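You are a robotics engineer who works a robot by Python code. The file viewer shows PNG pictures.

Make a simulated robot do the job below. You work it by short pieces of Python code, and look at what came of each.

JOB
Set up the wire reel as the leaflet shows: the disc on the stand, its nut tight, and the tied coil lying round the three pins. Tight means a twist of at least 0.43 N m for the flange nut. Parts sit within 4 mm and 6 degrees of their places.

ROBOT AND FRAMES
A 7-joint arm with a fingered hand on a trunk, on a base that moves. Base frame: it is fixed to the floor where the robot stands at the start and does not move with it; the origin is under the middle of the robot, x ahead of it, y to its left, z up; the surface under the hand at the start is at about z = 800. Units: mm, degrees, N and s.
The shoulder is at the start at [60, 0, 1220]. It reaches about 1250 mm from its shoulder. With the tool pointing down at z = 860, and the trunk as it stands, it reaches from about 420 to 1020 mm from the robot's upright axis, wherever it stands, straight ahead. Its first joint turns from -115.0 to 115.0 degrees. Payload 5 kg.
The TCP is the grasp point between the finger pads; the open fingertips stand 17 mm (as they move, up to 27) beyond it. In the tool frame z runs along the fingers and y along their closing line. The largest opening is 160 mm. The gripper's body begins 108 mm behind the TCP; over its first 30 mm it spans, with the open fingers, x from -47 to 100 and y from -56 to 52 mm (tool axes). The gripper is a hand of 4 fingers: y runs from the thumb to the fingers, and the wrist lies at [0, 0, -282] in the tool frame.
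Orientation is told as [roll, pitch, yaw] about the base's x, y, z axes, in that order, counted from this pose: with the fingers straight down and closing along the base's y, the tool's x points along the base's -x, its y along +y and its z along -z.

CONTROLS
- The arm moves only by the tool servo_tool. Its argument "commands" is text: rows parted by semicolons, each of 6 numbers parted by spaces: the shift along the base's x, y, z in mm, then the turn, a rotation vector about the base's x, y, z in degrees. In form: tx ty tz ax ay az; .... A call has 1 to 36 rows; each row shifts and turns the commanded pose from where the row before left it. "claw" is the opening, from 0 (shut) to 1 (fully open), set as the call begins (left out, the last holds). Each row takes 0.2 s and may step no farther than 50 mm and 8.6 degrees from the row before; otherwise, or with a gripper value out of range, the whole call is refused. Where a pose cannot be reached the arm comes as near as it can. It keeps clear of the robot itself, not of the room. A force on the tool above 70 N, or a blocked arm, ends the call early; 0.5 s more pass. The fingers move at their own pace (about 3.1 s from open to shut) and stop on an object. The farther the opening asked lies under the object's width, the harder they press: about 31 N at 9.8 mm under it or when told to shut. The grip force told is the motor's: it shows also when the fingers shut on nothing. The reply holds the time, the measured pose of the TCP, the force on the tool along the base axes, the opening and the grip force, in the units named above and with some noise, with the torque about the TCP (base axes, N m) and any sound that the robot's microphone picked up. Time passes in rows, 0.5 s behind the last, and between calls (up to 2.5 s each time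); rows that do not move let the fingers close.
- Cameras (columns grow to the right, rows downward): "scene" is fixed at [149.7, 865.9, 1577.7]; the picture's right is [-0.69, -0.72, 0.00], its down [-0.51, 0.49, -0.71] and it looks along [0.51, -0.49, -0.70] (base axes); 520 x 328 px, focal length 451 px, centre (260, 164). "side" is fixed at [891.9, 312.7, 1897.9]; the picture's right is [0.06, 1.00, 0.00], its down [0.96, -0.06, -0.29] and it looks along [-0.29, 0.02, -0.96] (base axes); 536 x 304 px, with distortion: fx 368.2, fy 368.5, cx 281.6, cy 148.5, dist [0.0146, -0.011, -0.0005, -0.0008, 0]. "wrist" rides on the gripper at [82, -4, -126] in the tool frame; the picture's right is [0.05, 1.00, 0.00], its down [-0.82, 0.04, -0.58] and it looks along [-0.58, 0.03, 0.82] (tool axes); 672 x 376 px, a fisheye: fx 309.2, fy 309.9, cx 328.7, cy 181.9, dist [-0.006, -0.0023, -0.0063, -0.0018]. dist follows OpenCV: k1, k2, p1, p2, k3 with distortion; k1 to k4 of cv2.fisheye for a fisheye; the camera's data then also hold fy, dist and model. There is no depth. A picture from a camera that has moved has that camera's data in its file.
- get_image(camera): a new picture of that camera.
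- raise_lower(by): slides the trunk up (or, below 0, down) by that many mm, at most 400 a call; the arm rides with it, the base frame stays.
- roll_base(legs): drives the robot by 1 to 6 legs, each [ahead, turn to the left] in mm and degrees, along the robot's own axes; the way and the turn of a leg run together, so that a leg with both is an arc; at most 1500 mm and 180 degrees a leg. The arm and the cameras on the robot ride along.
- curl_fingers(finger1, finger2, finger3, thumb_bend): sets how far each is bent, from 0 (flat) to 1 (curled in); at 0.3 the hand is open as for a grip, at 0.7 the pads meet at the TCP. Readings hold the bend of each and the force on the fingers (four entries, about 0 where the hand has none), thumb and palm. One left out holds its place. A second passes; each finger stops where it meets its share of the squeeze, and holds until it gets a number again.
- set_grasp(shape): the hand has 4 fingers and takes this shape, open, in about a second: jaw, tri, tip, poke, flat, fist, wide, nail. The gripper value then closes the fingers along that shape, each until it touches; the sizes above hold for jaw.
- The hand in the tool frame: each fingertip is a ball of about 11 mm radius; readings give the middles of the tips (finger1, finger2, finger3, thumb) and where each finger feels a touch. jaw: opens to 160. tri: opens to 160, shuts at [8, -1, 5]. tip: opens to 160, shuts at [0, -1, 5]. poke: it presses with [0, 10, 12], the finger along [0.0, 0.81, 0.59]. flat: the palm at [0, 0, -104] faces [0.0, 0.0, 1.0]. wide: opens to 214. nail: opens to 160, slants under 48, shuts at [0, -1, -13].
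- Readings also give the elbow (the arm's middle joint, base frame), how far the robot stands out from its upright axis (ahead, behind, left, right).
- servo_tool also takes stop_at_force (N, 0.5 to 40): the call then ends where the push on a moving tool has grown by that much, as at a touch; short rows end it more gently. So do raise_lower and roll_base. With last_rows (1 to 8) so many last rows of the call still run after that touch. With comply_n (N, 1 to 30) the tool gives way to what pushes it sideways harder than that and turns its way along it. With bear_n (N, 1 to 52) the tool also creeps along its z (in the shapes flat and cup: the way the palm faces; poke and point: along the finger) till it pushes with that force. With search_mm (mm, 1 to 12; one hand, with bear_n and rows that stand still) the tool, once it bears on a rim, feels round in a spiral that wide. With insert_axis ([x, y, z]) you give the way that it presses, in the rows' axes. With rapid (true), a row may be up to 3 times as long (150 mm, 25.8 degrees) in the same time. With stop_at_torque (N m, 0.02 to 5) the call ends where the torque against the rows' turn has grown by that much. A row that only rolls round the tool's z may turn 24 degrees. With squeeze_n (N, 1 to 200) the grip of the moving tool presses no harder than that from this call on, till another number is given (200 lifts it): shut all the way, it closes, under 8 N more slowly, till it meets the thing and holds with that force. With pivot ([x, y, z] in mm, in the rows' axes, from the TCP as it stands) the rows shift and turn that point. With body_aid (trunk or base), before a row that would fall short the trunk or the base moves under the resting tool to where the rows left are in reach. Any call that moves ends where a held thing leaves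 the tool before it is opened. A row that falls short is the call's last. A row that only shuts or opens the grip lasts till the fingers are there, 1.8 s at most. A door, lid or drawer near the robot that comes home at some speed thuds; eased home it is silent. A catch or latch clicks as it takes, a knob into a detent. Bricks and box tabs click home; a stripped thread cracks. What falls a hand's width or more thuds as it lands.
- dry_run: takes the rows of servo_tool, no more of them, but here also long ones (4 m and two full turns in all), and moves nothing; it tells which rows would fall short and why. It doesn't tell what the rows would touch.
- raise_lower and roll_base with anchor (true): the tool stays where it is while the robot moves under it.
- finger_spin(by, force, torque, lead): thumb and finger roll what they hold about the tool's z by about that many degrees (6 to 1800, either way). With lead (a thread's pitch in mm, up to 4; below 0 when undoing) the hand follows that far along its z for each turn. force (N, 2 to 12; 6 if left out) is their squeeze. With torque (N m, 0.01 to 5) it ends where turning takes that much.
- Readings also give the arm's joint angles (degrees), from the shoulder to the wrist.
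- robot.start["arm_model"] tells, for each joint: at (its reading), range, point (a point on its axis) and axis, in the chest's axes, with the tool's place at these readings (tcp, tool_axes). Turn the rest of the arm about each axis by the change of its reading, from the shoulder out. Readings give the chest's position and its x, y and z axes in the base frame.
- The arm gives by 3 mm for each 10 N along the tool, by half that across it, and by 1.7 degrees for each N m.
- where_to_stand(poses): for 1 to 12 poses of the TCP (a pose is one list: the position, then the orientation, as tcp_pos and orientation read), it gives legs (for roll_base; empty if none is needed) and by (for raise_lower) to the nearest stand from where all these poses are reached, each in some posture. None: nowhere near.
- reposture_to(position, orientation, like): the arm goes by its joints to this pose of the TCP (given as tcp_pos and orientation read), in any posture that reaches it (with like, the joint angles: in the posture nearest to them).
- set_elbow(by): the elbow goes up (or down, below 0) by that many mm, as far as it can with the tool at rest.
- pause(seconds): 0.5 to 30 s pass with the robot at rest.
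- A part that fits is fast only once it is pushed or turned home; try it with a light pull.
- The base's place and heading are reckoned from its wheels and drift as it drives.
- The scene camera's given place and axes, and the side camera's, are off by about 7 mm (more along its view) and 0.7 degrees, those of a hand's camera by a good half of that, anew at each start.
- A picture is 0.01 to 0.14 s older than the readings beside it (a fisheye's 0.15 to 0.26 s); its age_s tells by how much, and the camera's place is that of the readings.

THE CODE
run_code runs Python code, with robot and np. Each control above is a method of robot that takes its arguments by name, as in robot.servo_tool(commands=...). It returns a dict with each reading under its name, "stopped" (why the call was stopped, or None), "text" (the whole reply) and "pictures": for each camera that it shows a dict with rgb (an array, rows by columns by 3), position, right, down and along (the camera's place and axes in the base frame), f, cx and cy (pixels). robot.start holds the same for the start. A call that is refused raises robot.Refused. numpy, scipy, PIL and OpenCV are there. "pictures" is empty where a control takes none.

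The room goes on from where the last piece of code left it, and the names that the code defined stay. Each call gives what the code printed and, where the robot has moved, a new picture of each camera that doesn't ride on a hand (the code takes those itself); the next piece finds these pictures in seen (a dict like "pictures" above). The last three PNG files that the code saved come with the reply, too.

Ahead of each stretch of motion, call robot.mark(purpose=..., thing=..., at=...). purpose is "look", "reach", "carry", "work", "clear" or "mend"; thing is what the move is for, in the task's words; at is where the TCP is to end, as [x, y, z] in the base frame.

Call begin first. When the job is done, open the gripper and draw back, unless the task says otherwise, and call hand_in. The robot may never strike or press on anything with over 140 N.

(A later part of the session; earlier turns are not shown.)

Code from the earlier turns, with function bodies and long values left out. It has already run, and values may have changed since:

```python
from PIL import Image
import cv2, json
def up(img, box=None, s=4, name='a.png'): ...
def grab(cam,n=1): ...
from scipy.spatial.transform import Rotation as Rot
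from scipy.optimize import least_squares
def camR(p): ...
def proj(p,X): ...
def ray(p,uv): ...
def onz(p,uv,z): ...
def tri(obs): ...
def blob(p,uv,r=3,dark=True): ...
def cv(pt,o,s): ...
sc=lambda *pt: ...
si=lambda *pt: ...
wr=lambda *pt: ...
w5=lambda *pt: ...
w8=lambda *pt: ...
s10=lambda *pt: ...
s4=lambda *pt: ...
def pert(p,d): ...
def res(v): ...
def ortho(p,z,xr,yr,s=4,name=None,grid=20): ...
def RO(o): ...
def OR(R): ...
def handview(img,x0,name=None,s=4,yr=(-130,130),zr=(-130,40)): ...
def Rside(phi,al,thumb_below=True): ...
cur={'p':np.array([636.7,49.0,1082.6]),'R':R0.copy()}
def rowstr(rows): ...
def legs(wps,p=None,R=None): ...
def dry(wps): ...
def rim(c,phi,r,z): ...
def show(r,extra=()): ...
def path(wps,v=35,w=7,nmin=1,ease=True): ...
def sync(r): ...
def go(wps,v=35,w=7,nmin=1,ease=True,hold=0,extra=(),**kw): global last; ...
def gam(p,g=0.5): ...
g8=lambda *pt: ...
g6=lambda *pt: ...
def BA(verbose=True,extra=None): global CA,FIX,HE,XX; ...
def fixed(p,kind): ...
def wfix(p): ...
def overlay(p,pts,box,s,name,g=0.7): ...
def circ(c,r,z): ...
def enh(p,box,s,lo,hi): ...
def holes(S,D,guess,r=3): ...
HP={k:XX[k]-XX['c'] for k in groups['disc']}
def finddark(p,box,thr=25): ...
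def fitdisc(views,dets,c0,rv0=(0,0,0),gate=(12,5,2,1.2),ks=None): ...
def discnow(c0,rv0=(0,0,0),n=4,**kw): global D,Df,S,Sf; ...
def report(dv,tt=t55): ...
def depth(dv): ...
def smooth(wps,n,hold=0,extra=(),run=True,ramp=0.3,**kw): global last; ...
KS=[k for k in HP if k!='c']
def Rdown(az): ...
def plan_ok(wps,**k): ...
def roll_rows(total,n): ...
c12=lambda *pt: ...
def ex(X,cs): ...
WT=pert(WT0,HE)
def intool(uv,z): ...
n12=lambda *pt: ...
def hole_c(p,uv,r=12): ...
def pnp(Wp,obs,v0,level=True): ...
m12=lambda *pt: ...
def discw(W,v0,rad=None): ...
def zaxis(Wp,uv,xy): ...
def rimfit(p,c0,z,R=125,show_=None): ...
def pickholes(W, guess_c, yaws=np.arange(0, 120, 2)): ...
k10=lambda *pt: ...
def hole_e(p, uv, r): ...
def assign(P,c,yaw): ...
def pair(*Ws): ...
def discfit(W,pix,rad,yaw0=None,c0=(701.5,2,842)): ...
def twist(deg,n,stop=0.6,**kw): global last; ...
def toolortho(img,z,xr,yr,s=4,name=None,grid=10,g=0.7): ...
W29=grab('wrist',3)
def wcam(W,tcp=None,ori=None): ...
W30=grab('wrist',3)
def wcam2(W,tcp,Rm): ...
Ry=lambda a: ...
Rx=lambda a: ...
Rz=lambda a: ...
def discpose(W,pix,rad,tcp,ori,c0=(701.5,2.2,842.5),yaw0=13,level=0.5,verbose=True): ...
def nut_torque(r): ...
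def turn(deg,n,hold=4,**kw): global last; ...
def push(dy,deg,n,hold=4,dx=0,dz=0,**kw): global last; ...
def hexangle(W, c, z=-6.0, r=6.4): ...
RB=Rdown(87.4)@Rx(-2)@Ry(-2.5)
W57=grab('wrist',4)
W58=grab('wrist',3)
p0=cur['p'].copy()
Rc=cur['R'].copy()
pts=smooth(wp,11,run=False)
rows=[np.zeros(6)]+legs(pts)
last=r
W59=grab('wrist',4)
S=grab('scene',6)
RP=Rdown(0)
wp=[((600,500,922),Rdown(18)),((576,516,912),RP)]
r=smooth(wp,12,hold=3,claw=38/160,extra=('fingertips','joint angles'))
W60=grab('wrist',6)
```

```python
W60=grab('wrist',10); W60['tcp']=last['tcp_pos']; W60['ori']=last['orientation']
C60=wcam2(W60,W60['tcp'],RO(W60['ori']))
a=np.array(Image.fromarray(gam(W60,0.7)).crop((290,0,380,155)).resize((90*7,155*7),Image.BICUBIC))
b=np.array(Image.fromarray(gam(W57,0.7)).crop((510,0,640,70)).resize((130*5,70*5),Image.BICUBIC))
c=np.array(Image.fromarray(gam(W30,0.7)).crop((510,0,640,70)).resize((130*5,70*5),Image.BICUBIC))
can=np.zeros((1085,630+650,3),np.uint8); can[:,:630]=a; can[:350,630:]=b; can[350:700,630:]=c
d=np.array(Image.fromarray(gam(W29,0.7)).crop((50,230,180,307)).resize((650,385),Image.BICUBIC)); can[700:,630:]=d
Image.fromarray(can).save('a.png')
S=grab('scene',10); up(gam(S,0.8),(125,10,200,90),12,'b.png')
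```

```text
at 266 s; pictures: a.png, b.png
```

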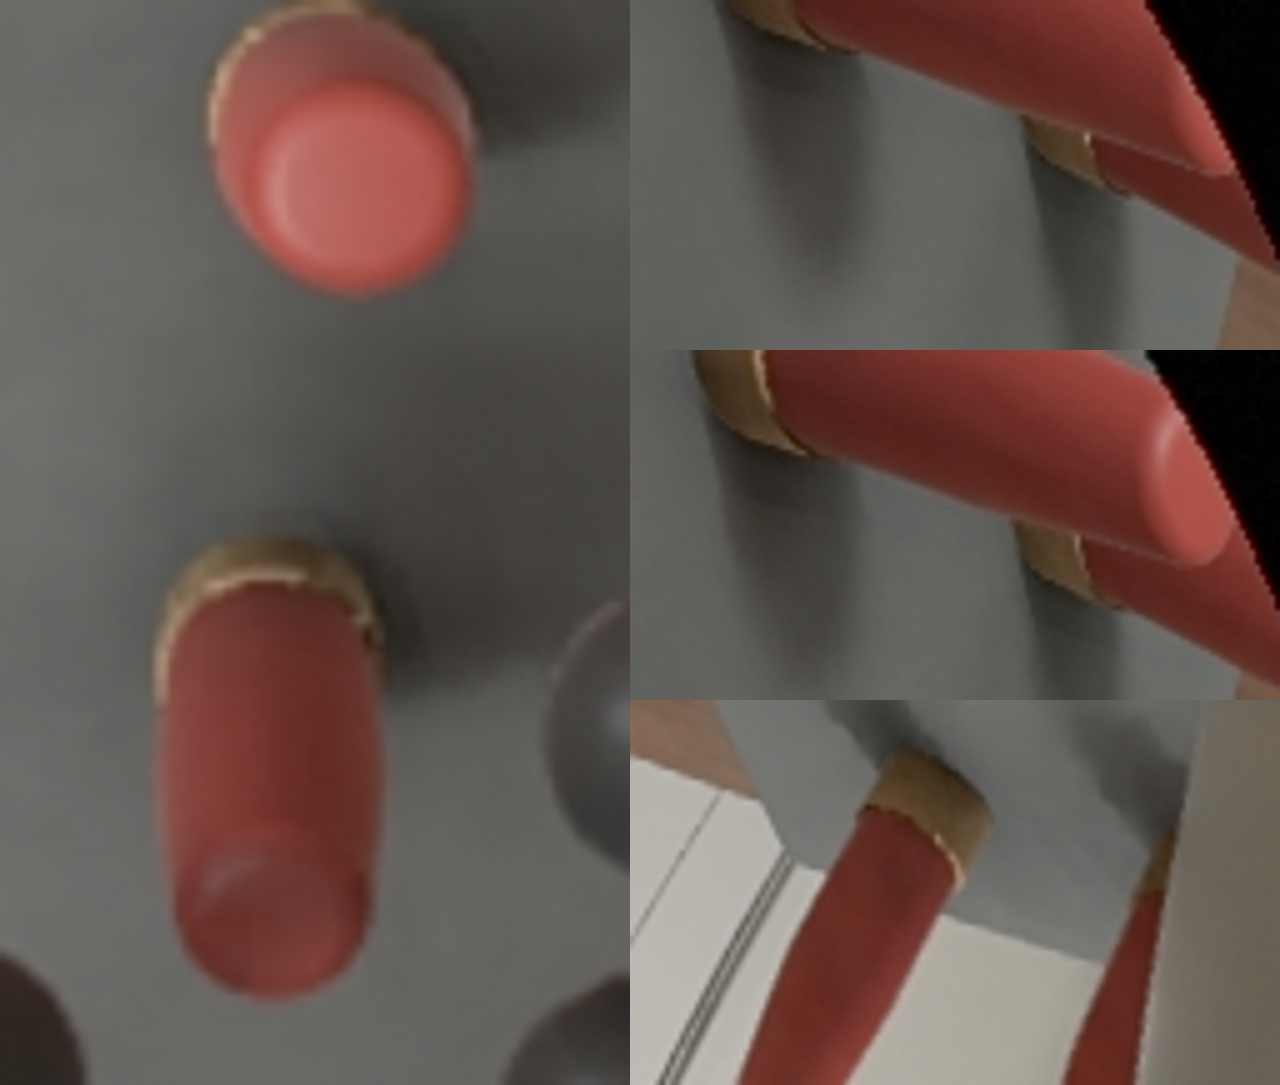

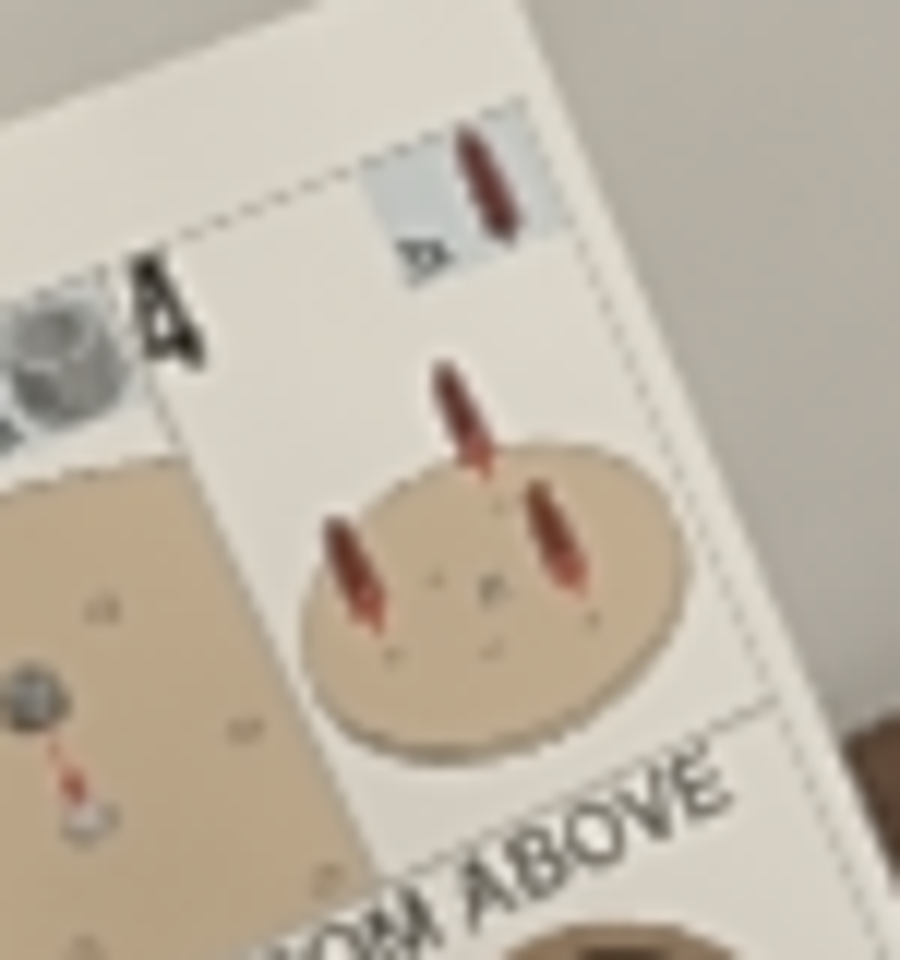

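```python
def redness(W):
    f=W['frgb'].astype(np.float32)+2
    return (f[...,0]-f[...,1])/(f[...,0]+f[...,1])
def outline(W,seed,thr=0.24,box=60,up_=4):
    rd=redness(W); x0=max(int(seed[0])-box,0); y0=max(int(seed[1])-box,0)
    sub=rd[y0:int(seed[1])+box,x0:int(seed[0])+box]; big=cv2.resize(sub,None,fx=up_,fy=up_,interpolation=cv2.INTER_CUBIC)
    n,lab=cv2.connectedComponents((big>thr).astype(np.uint8)); l=lab[int((seed[1]-y0+0.5)*up_),int((seed[0]-x0+0.5)*up_)]
    cs,_=cv2.findContours((lab==l).astype(np.uint8),cv2.RETR_EXTERNAL,cv2.CHAIN_APPROX_NONE); c=max(cs,key=len)[:,0,:].astype(float)
    return (c+0.5)/up_-0.5+[x0,y0]
print(onz(C60,[(328.4,129.8),(340.9,26.4)],882), onz(C60,[(328.1,94.5)],824))
Sf=fixed(S,'scene')
rd=redness(W60); print(rd[110,328],rd[130,328],rd[80,328],rd[110,300])
o=outline(W60,(328,110),0.18); im=np.array(Image.fromarray(gam(W60,0.7)).crop((290,60,380,155)).resize((900,950),Image.BICUBIC))
for q in o[::3]: cv2.circle(im,tuple(int(v) for v in (q-[290,60]+0.5)*10),1,(0,255,0),-1)
Image.fromarray(im).save('a.png')
up(gam(S,0.7),(180,200,262,280),12,'b.png')
```

```text
[[575.7  516.4  882.  ]
 [579.03 575.76 882.  ]] [[575.69 517.59 824.  ]]
0.4931381 0.46190935 0.1573333 -0.013605442
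at 266 s; pictures: a.png, b.png
```

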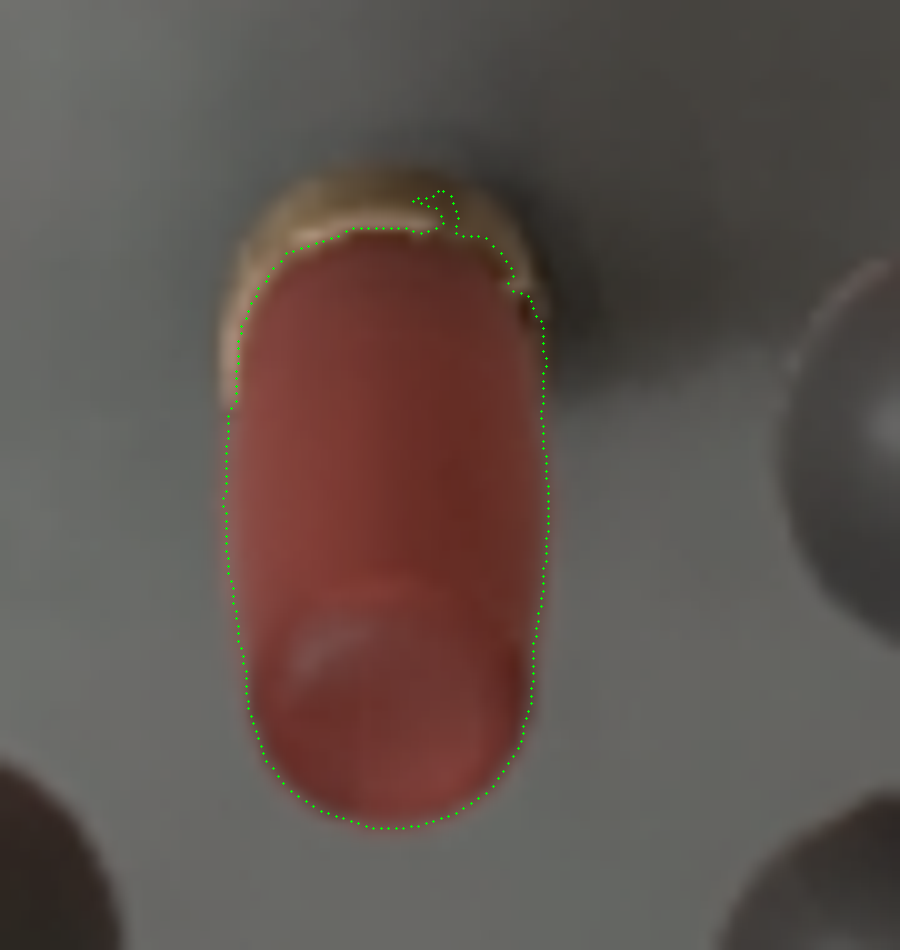

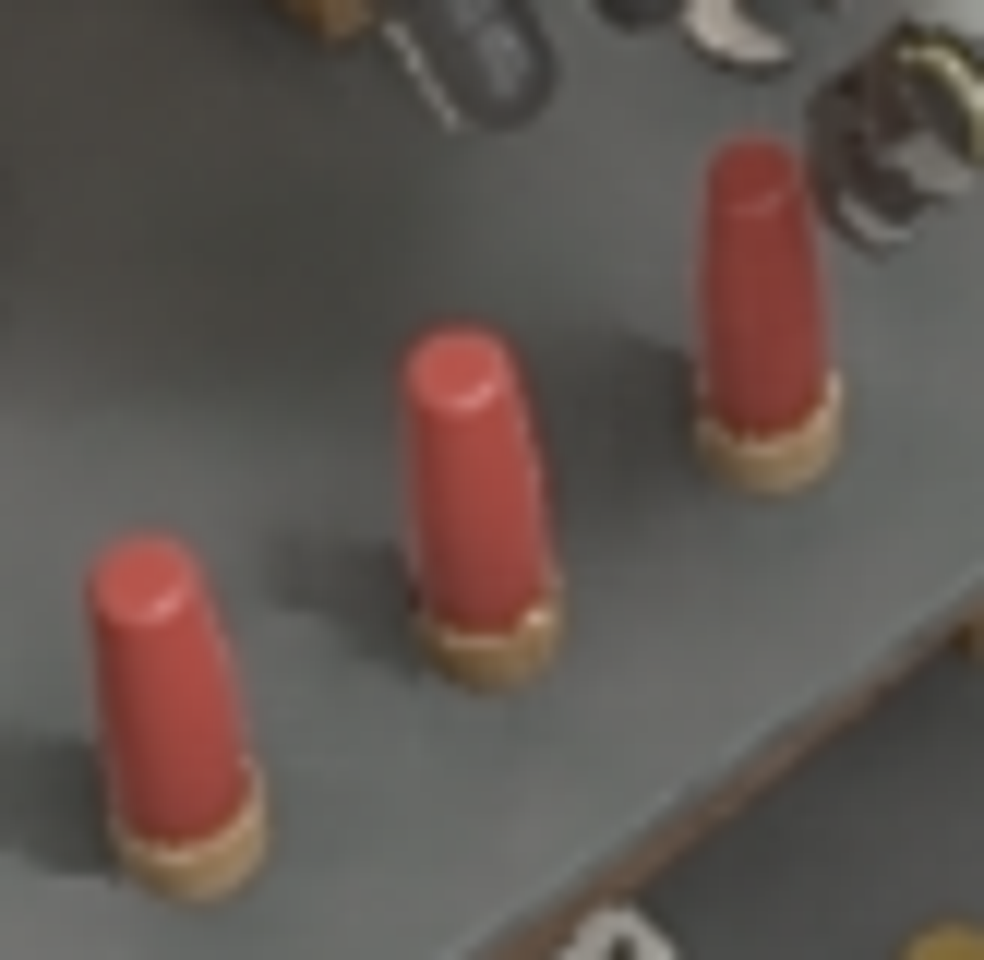

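```python
tgt=cur['p']+np.array([-0.8,1.3,-51.0])
r=go([(tgt,RP)],v=12,hold=3,claw=32/160,extra=('fingertips','finger forces'))
W61=grab('wrist',6); W61['tcp']=last['tcp_pos']; W61['ori']=last['orientation']; up(gam(W61,0.7),(200,40,470,260),4,'a.png')
```

```text
{'stopped': None, 'time_s': 268.0, 'tcp_pos': [574.2, 517.3, 861.1], 'orientation': [0.4, 0.0, -90.0], 'ft_force': [0.6, -0.3, 0.4], 'ft_torque': [0.03, 0.03, 0.01], 'finger_gap': 31.8, 'grasp_force': 0.1, 'fingertips': [[30.2, 25.6, 5.9], [0.2, 25.6, 5.5], [-29.3, 123.0, -13.3], [0.1, -28.5, 4.1]], 'finger forces': [0.1, 0.0, 0.1, 0.0, 0.0, 0.1]}
   mean force : [0.13, 0.07, -0.12]
   joints allow a turn about the tool's z of : [170.0, -260.0]
  cmd [575.2 517.3 861. ] [  0.   0. -90.]
at 268 s; pictures: scene, side, a.png
```

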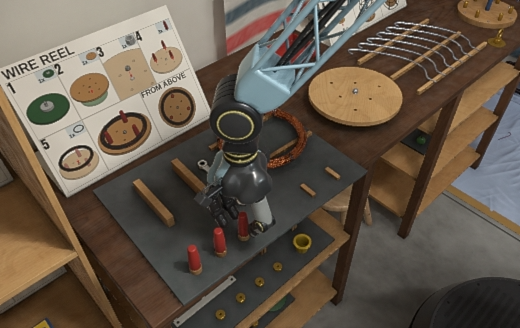

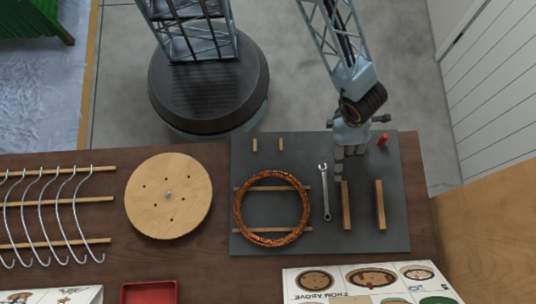

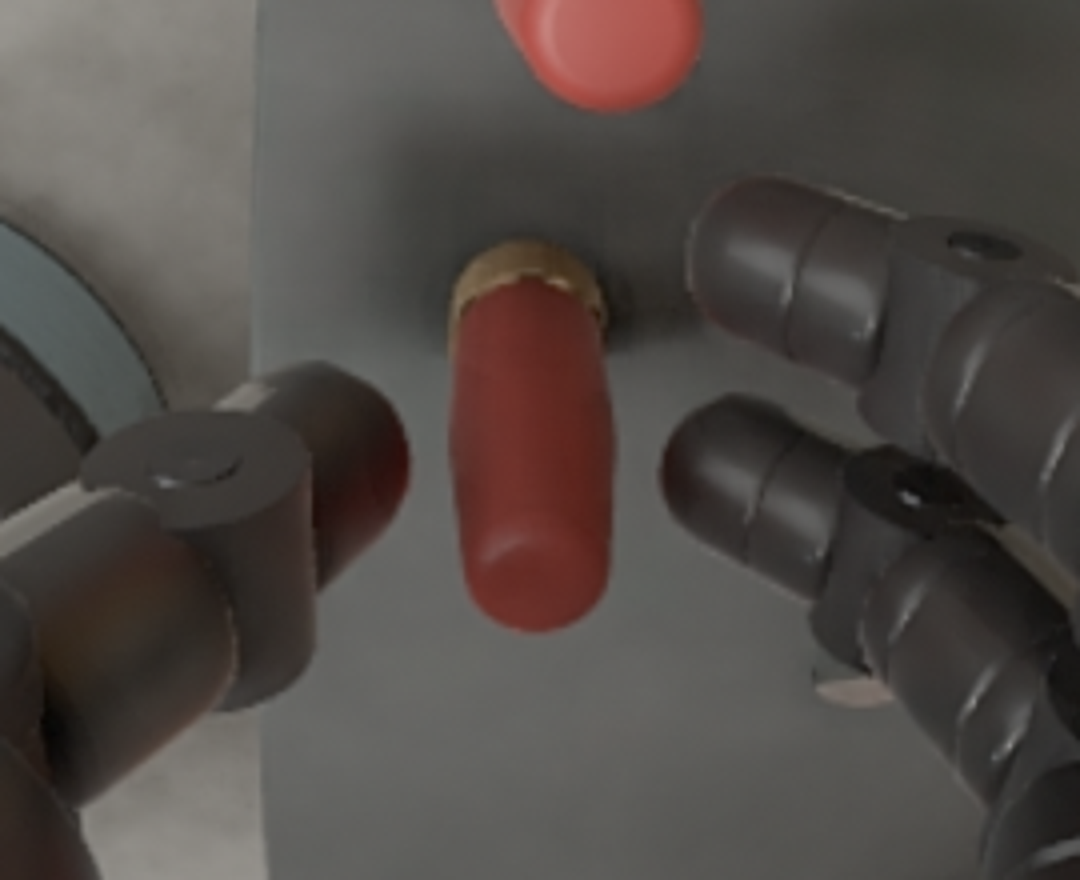

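```python
C61=wcam2(W61,W61['tcp'],RO(W61['ori']))
print(onz(WT,[(333.75,181.25)],-21),onz(WT,[(333.75,181.25)],-23), onz(WT,[(331.6,121.5)],37))
print(onz(C61,[(333.75,181.25)],882),onz(C61,[(333.75,181.25)],884),onz(C61,[(331.6,121.5)],824))
r=robot.servo_tool(commands=rowstr([np.zeros(6)]*4),claw=0,squeeze_n=200); last=r; show(r,('finger forces','fingertips','mean force','bend'))
W62=grab('wrist',6); W62['tcp']=last['tcp_pos']; W62['ori']=last['orientation']; up(gam(W62,0.7),(200,40,470,260),4,'a.png')
```

```text
[[ -0.24   0.39 -21.  ]] [[  1.17   0.28 -23.  ]] [[ 2.07 -0.31 37.  ]]
[[574.45 516.98 882.  ]] [[574.33 518.4  884.  ]] [[574.16 519.33 824.  ]]
{'stopped': None, 'time_s': 269.9, 'tcp_pos': [574.1, 517.2, 861.1], 'orientation': [0.4, 0.0, -90.0], 'ft_force': [0.0, -0.1, -0.8], 'ft_torque': [-0.01, -0.01, -0.01], 'finger_gap': 14.5, 'grasp_force': 11.0, 'finger forces': [0.0, 5.6, 0.0, 0.0, 5.4, 0.1], 'fingertips': [[30.2, 4.5, 4.9], [0.2, 18.5, 5.5], [-30.3, 121.6, -12.2], [-0.4, -20.3, 2.6]], 'mean force': [-0.01, -0.01, 0.18], 'bend': [0.72, 0.66, 0.03, 0.65]}
   touch : [None, [1.7, 11.4, 6.3], None, [0.6, -9.8, 5.3]]
   joints allow a turn about the tool's z of : [170.0, -260.0]
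at 270 s; pictures: scene, side, a.png
```

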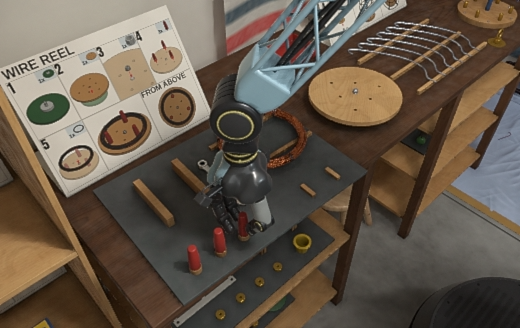

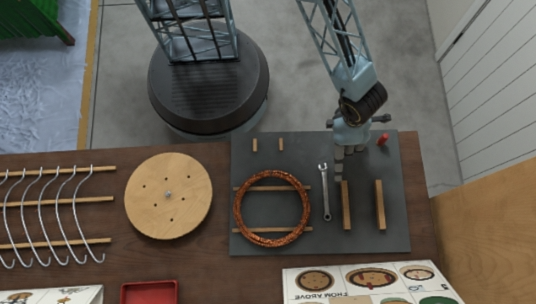

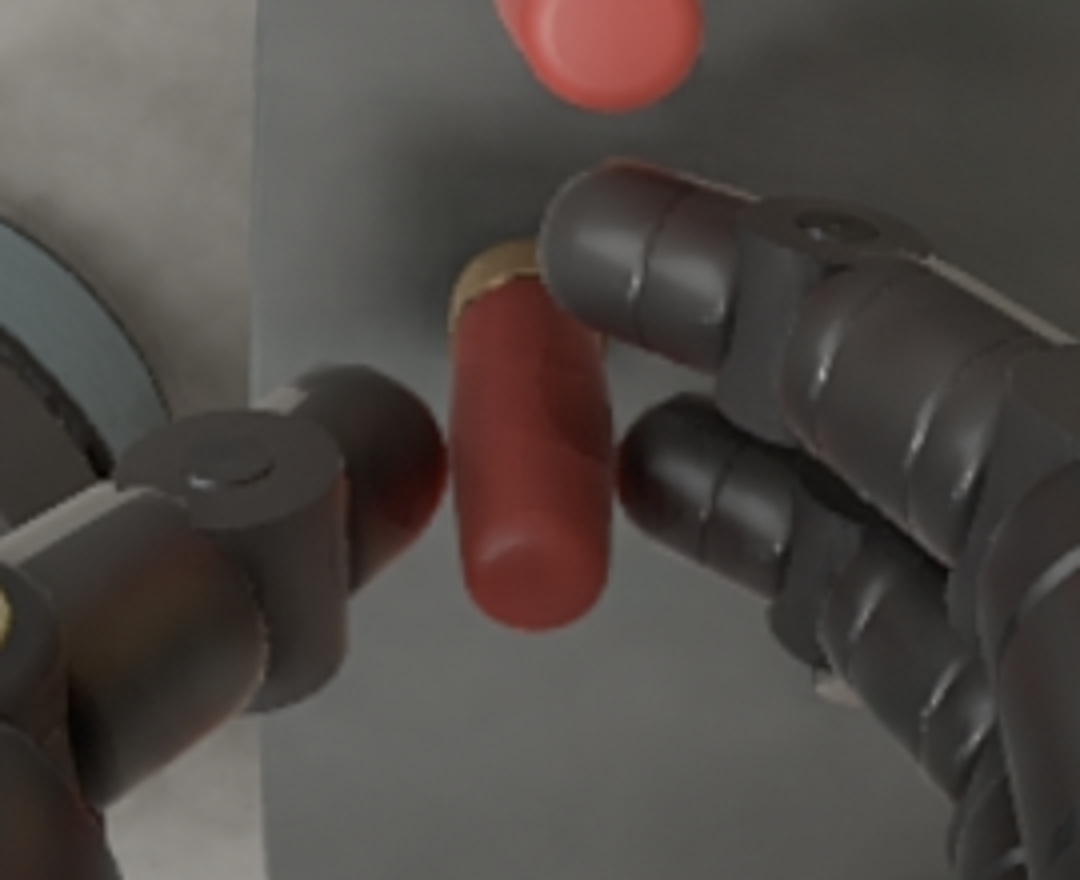

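```python
robot.mark(purpose="carry",thing="first red pin",at=[676,-71,882])
p0=cur['p'].copy()
r=go([(p0+[0,0,28],RP)],v=6,stop_at_force=8,extra=('finger forces','fingertips'))
S=grab('scene',10); up(gam(S,0.7),(205,185,275,255),12,'b.png')
W63=grab('wrist',6); W63['tcp']=last['tcp_pos']; W63['ori']=last['orientation']; up(gam(W63,0.7),(200,40,470,260),4,'a.png')
```

```text
{'stopped': None, 'time_s': 271.9, 'tcp_pos': [574.1, 517.1, 887.0], 'orientation': [0.4, 0.0, -90.0], 'ft_force': [0.2, 0.2, -1.5], 'ft_torque': [0.01, -0.02, 0.01], 'finger_gap': 8.5, 'grasp_force': 31.3, 'finger forces': [0.0, 20.2, 0.0, 0.0, 20.0, 0.0], 'fingertips': [[30.0, -15.2, -4.5], [0.8, 22.4, 7.4], [-30.1, 97.7, 4.5], [0.3, -14.3, 1.8]]}
   touch : [None, [0.7, 14.9, 6.0], None, [0.7, -6.7, 2.9]]
   joints allow a turn about the tool's z of : [170.0, -260.0]
  cmd [575.2 517.3 889. ] [  0.   0. -90.]
at 272 s; pictures: scene, side, b.png, a.png
```

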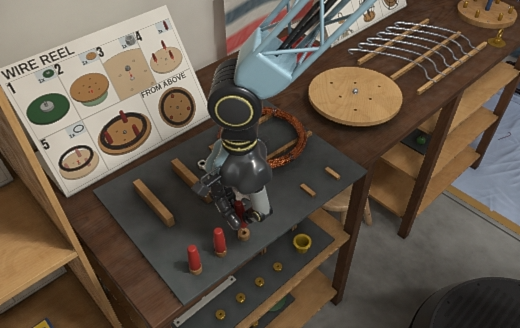

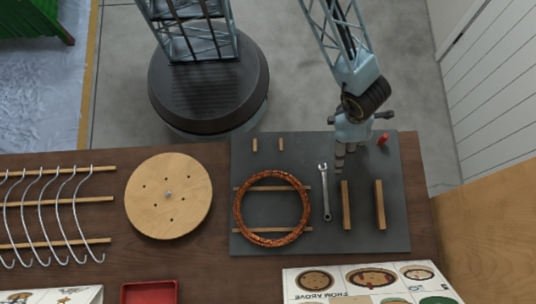

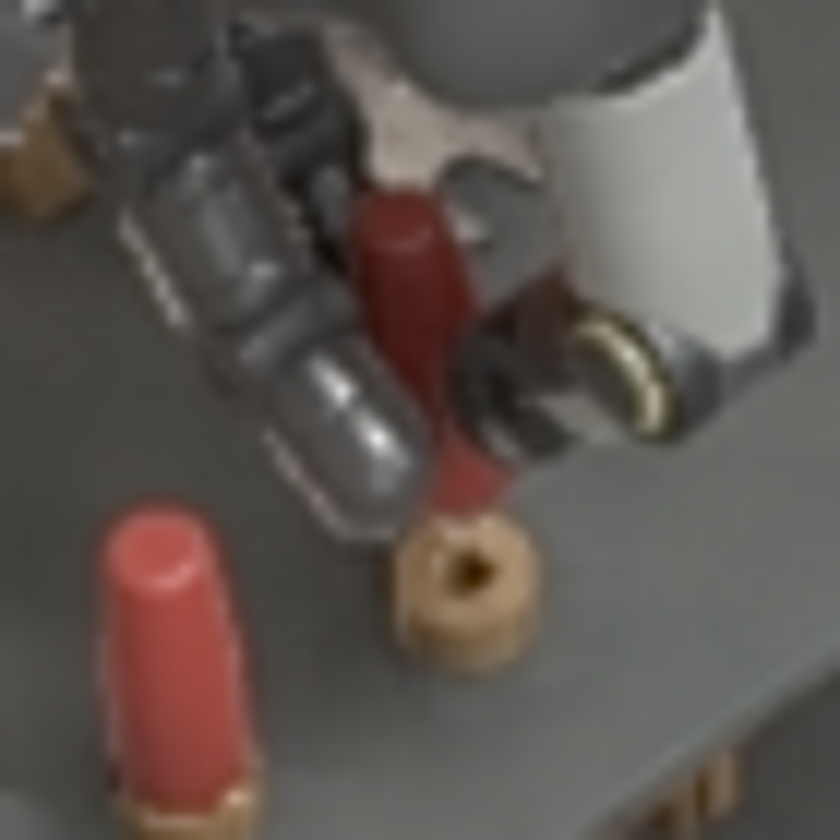

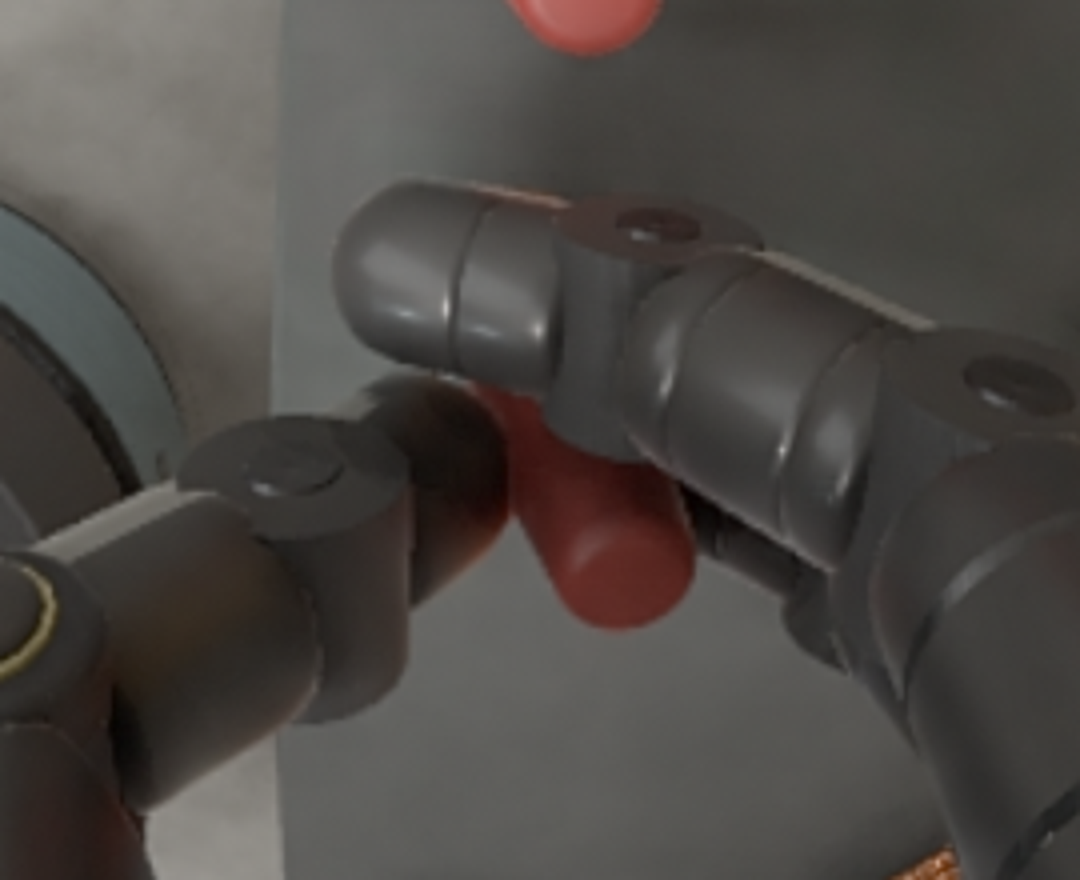

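```python
r=robot.curl_fingers(finger1=0.35,finger3=0); last=r; show(r,('finger forces','fingertips','bend'))
S=grab('scene',10); up(gam(S,0.7),(205,185,275,255),12,'b.png')
W64=grab('wrist',10); W64['tcp']=last['tcp_pos']; W64['ori']=last['orientation']; up(gam(W64,0.7),(260,70,410,220),7,'a.png')
```

```text
{'stopped': None, 'time_s': 273.0, 'tcp_pos': [574.0, 517.0, 887.1], 'orientation': [0.4, 0.0, -90.0], 'ft_force': [0.8, 0.0, -0.5], 'ft_torque': [-0.03, -0.01, 0.03], 'finger_gap': 39.9, 'grasp_force': 19.8, 'finger forces': [0.0, 20.1, 0.1, 0.1, 20.0, 0.1], 'fingertips': [[31.0, 29.5, 12.3], [0.8, 22.4, 7.4], [-29.6, 126.2, -15.9], [0.3, -14.3, 1.8]], 'bend': [0.59, 0.64, 0.01, 0.67]}
   mean force : [0.03, 0.32, 0.16]
   touch : [None, [0.5, 15.1, 5.7], None, [0.2, -6.0, 3.4]]
at 273 s; pictures: scene, side, b.png, a.png
```

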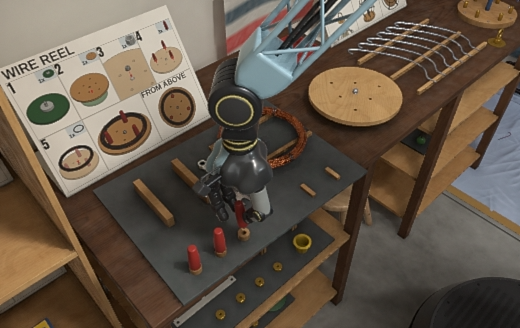

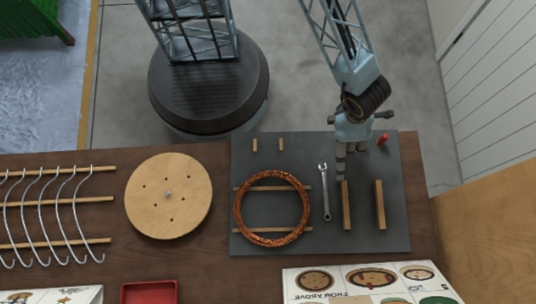

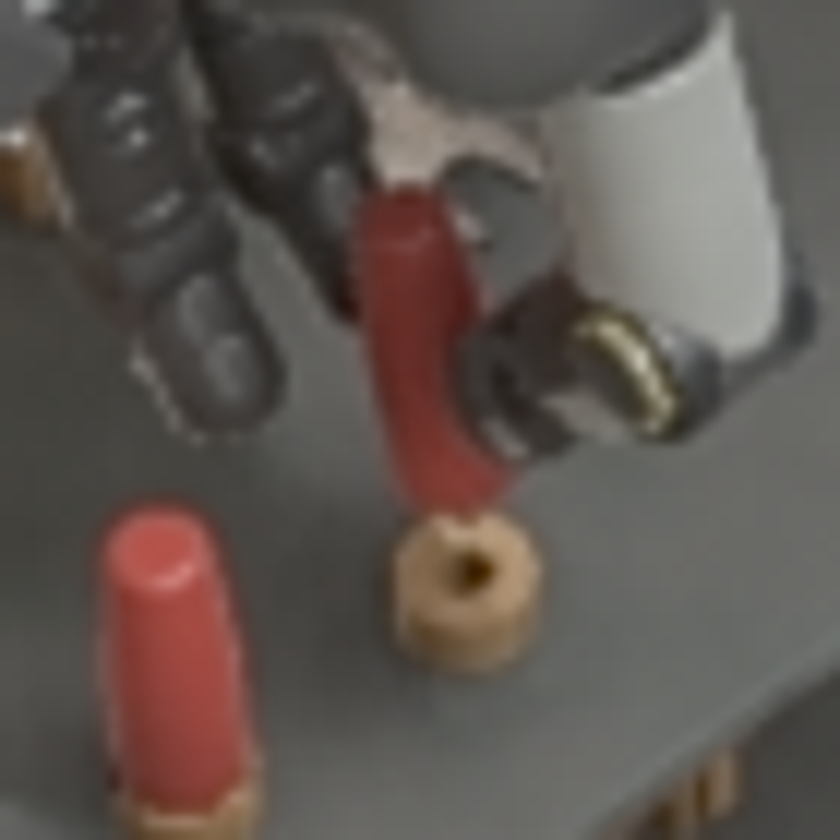

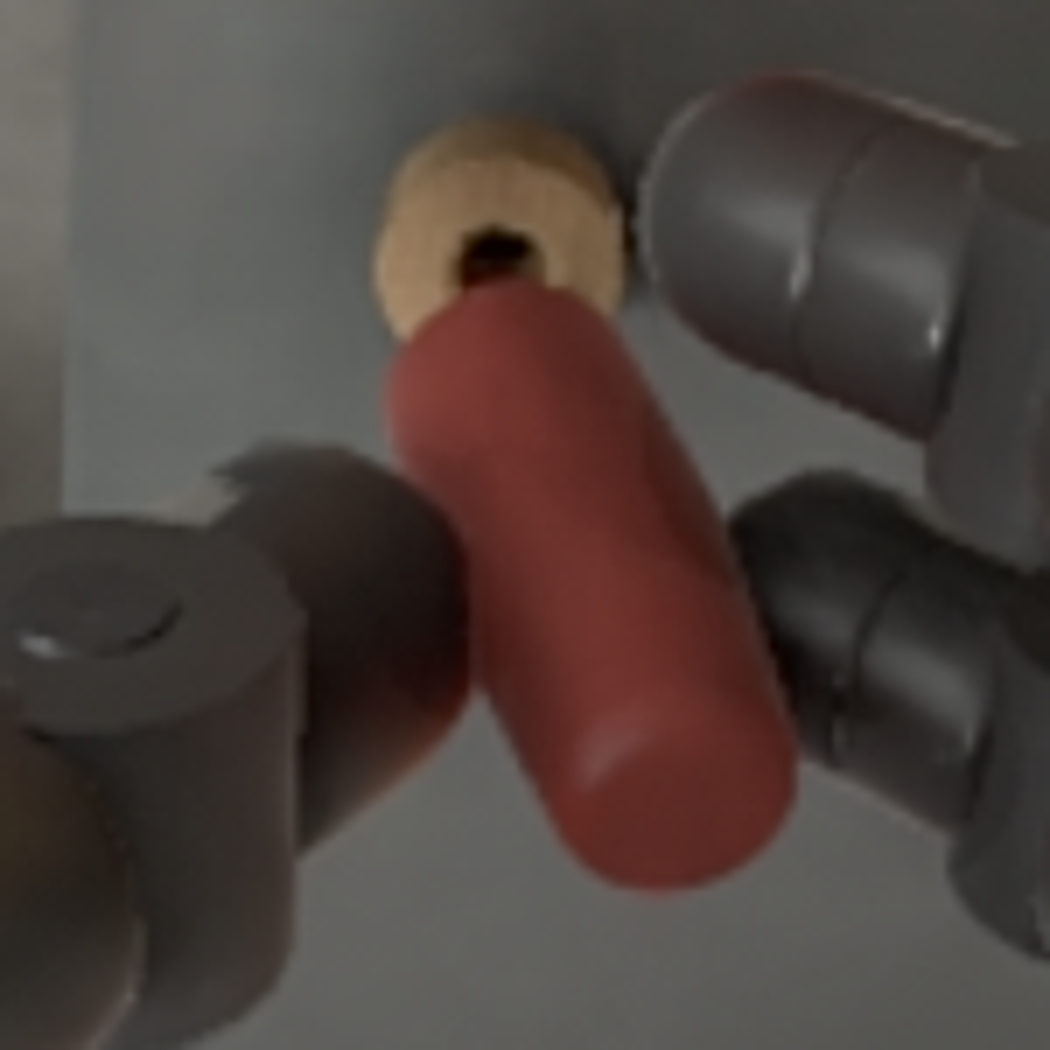

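```python
def pin_sdf(P,o,a,sh):
    r0,s1,r2,L=sh; d=P-o; s=d@a; rho=np.linalg.norm(d-s[...,None]*a,axis=-1)
    k=(r0-r2)/(L-s1); side=np.maximum(rho-r0,(rho-r0+k*(s-s1))/np.hypot(1,k))
    def rmax(u,v,q): return np.hypot(np.maximum(u+q,0),np.maximum(v+q,0))+np.minimum(np.maximum(u,v)+q,0)-q
    return rmax(rmax(side,s-L,2.0),-s,0.8)
def sil(C,uv,o,a,sh):
    d=ray(C,uv); mid=o+a*sh[3]/2; t0=(mid-C['position'])@d.T; ts=t0[:,None]+np.linspace(-42,42,169)[None]
    P=np.array(C['position'])+d[:,None,:]*ts[...,None]
    return pin_sdf(P,o,a,sh).min(1)
def axis_of(tx,ty,up_=1): 
    a=np.array([np.tan(np.radians(tx)),np.tan(np.radians(ty)),up_]); return a/np.linalg.norm(a)
o60=outline(W60,(328,110),0.25); o60=o60[o60[:,1]>101][::4]
o61=outline(W61,(333,150),0.25); o61=o61[o61[:,1]>130][::4]
# foot edge (against the cup)
f60=outline(W60,(328,110),0.33); f60=f60[(f60[:,1]<92)&(f60[:,0]<330)][::4]
f61=outline(W61,(333,150),0.33); f61=f61[(f61[:,1]<118)][::4]
def f(v):
    sh=v[:4]; out=[]
    for C,uv,o in ((C60,np.r_[o60,f60],np.r_[v[4:6],v[8]]),(C61,np.r_[o61,f61],np.r_[v[6:8],v[8]])):
        out.append(sil(C,uv,o,np.array([0,0,1.]),sh))
    return np.r_[np.concatenate(out),(v[8]-824)/3,(v[5]-v[7])/1]
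s=least_squares(f,[10,30,8,60,575.7,517.5,574.3,518.5,824],loss='cauchy',f_scale=0.3,diff_step=None,x_scale=1.0); print(s.x,np.sqrt(np.mean(s.fun**2)))
PSH=s.x[:4]
```

```text
[ 10.29  29.35   7.58  60.08 575.71 517.07 574.36 517.25 825.21] 0.1295550415141666
at 273 s; pictures: none, as the robot has not moved
```

```python
def pinpose(W,seed,keep,v0,thr=0.25,name=None,zprior=(36,1.5),box=(260,70,410,220),sh=None):
    sh=PSH if sh is None else sh
    o=outline(W,seed,thr,box=75)[::3]; o=o[keep(o)]
    def f(v):
        a=axis_of(v[3],v[4],-1); og=v[:3]
        mid=og+a*((4.5-og[2])/a[2])
        return np.r_[sil(WT,o,og,a,sh)/0.15,(np.linalg.norm(mid-og)-(zprior[0]-4.5))/zprior[1]*4]
    s=least_squares(f,v0,loss='cauchy',f_scale=1.5); v=s.x; a=axis_of(v[3],v[4],-1)
    print('shoulder',v[:3].round(2),'tilt',v[3:].round(2),'grip centre',(v[:3]+a*((4.5-v[2])/a[2])).round(2),'rms',round(np.sqrt(np.median(s.fun**2))*0.15,3),len(o))
    if name:
        sc=7; im=np.array(Image.fromarray(gam(W,0.7)).crop(box).resize(((box[2]-box[0])*sc,(box[3]-box[1])*sc),Image.BICUBIC))
        for q,e in zip(o,s.fun): cv2.circle(im,tuple(int(x) for x in (q-box[:2]+0.5)*sc),2,(0,255,0) if abs(e)<2 else (0,160,255),-1)
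        for L_ in (0,-13):
            q=proj(WT,v[:3]+a*L_)[0]; cv2.drawMarker(im,tuple(int(x) for x in (q-box[:2]+0.5)*sc),(255,255,0),0,14,1)
        Image.fromarray(im).save(name)
    return v[:3],a
keep=lambda o: ~((o[:,0]<332)&(o[:,1]>134)&(o[:,1]<166))
og,a=pinpose(W64,(340,150),keep,[0,-2,36,0,12],name='a.png')
C64=wcam2(W64,W64['tcp'],RO(W64['ori'])); Rm=RO(W64['ori'])
ob=np.array(W64['tcp'])+Rm@og; ab=Rm@a; print(ob,ab)
Sf=fixed(S,'scene'); Sf['rgb']=S['rgb']; overlay(Sf,[ob,ob+ab*60,ob-ab*13,[575.1,517.4,825]],(205,185,275,255),12,'b.png')
```

```text
shoulder [ 0.72  0.04 34.17] tilt [0.82 9.8 ] grip centre [1.14 5.16 4.5 ] rms 0.164 298
[574.28 517.72 852.93] [0.16 0.01 0.99]
at 273 s; pictures: a.png, b.png
```

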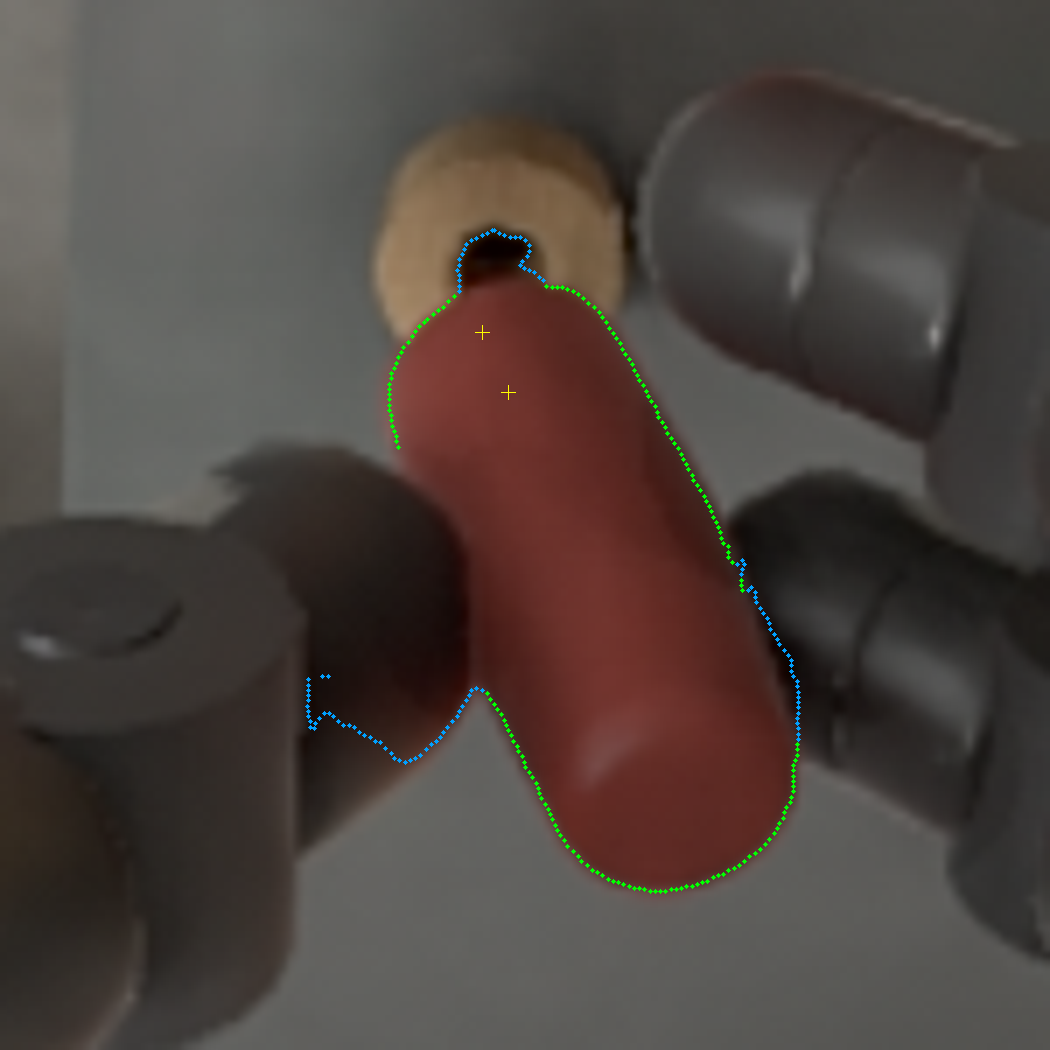

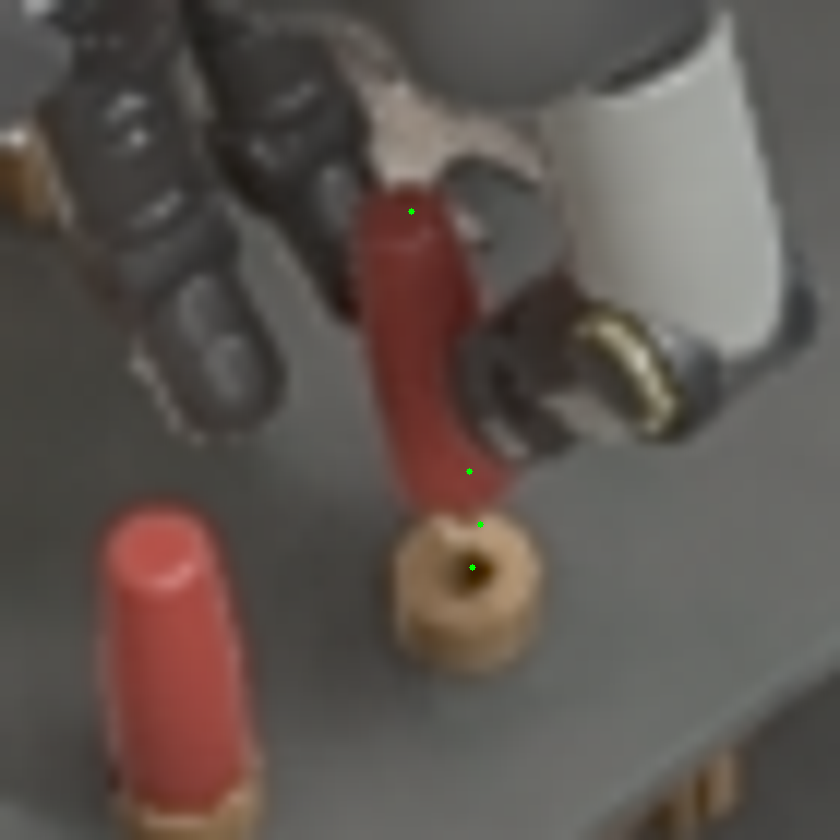

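```python
def upright(a,az=0,n=np.array([0,0,1.])):
    Rb=Rdown(az); v=Rb@a; ax_=np.cross(v,n); ang=np.arcsin(np.linalg.norm(ax_))
    return Rot.from_rotvec(ax_/np.linalg.norm(ax_)*ang).as_matrix()@Rb
def holes(v): return {k:v[:3]+(Rot.from_rotvec(np.radians([v[3],v[4],0]))*Rot.from_euler('z',v[5],degrees=True)).apply(HP[k]) for k in KS}
RI=upright(a); print(OR(RI))
H=holes(np.array([703,-1,843,0,0,11.0])); print(H)
hov=H['o_r']+[0,-2,30]-RI@og; print(hov)
wp=[((580,500,918),upright(a*[1,0.2,1])),((610,330,930),upright(a*[1,0.6,1])),((hov[0]-6,-20,926),RI),(hov,RI)]
smooth(wp,22,run=False,hold=3)
r=smooth(wp,22,hold=3,extra=('finger forces','fingertips','joint angles'))
W65=grab('wrist',10); W65['tcp']=last['tcp_pos']; W65['ori']=last['orientation']; up(gam(W65,0.8),None,2,'a.png')
```

```text
[  9.8    0.81 -89.93]
{'o_far': array([776.88,  10.04, 843.  ]), 'o_r': array([675.62, -70.5 , 843.  ]), 'o_l': array([656.5 ,  57.46, 843.  ]), 'i_near': array([657.7 ,  -7.77, 843.  ]), 'i_r': array([731.51, -36.84, 843.  ]), 'i_l': array([719.79,  41.61, 843.  ])}
[669.77 -73.7  906.66]
max step (np.float64(39.97515905904806), np.float64(1.129612807875784)) every row is in reach
{'stopped': None, 'time_s': 278.1, 'tcp_pos': [668.9, -72.2, 905.6], 'orientation': [10.0, 0.5, -90.0], 'ft_force': [-0.8, -0.5, -0.2], 'ft_torque': [-0.02, -0.03, 0.01], 'finger_gap': 45.7, 'grasp_force': 19.8, 'finger forces': [0.0, 20.0, 0.1, 0.0, 19.9, 0.0], 'fingertips': [[29.7, 37.6, 11.9], [0.2, 21.7, 7.5], [-29.6, 126.2, -15.9], [0.3, -14.3, 1.8]], 'joint angles': [11.6, 37.8, 4.6, 118.5, -3.3, 14.0, -4.8]}
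   mean force : [-0.18, -0.25, -0.25]
   touch : [None, [1.4, 14.9, 6.2], None, [1.2, -5.5, 4.1]]
   joints allow a turn about the tool's z of : [240.0, -230.0]
  cmd [669.77 -73.7  906.66] [  9.8    0.81 -89.93]
at 278 s; pictures: scene, side, a.png
```

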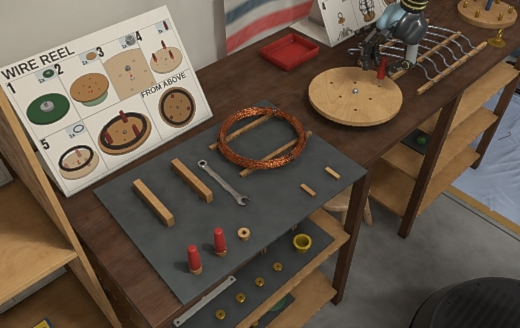

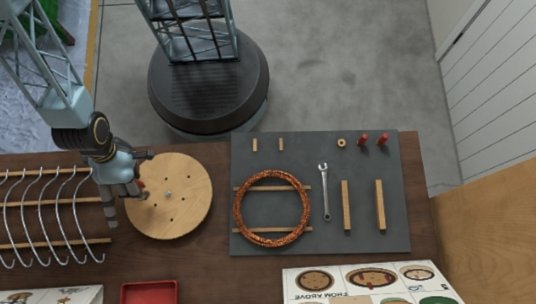

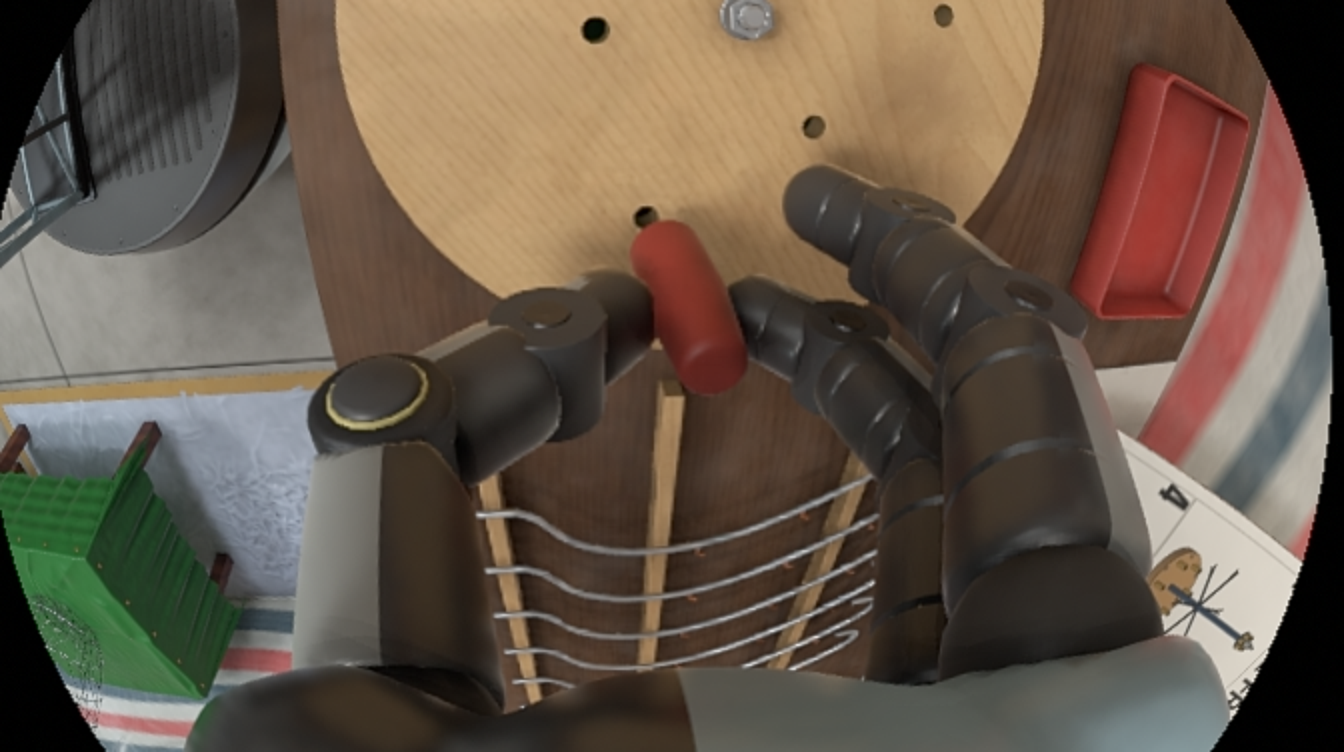

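```python
v65=discpose(W65,[(297.5,14.5),(407,63),(472,7.5)][:2]+[(322.5,108)],[11,10,8],W65['tcp'],W65['ori'],c0=(702,-0.5,843),yaw0=11,level=1)
v65b=discpose(W65,[(297.5,14.5),(407,63)],[11,10],W65['tcp'],W65['ori'],c0=(702,-0.5,843),yaw0=11,level=1)
keep=lambda o: ~((o[:,0]<333)&(o[:,1]>134)&(o[:,1]<178))&~((o[:,0]<330)&(o[:,1]<114))
og,a=pinpose(W65,(340,150),keep,[0.7,0,34,0.8,9.8],thr=0.29,name='a.png')
Rm=RO(W65['ori']); ob=np.array(W65['tcp'])+Rm@og; ab=Rm@a; print('shoulder',ob,'axis',np.degrees(ab[:2]),'tip',ob-11*ab)
print(holes(v65)['o_r'],holes(v65b)['o_r'])
C65=wcam2(W65,W65['tcp'],Rm); C65['rgb']=gam(W65,0.9); ortho(C65,v65b[2],(660,690),(-85,-55),24,'b.png',2)
S=grab('scene',10); up(gam(S,0.7),(355,35,415,95),14,'c.png')
```

```text
disc [701.26  -2.42 842.08   0.21  -0.05  11.01] ['i_near', 'i_r', 'o_r'] nrim 35 res [ 0.1 -0.1 -0.5 -0.1  0.1  0.2] rim rms 1.496461451100598
disc [701.32  -2.39 842.14   0.09   0.02  11.16] ['i_near', 'i_r'] nrim 35 res [ 0.2  0.1 -0.3 -0.2] rim rms 1.5272427320595998
shoulder [ 0.83 -0.06 33.61] tilt [0.79 9.76] grip centre [1.23 4.95 4.5 ] rms 0.101 220
shoulder [674.68 -71.09 872.5 ] axis [-0.24  0.28] tip [674.72 -71.14 861.5 ]
[673.9  -71.93 841.81] [674.14 -71.97 842.04]
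at 278 s; pictures: a.png, b.png, c.png
```

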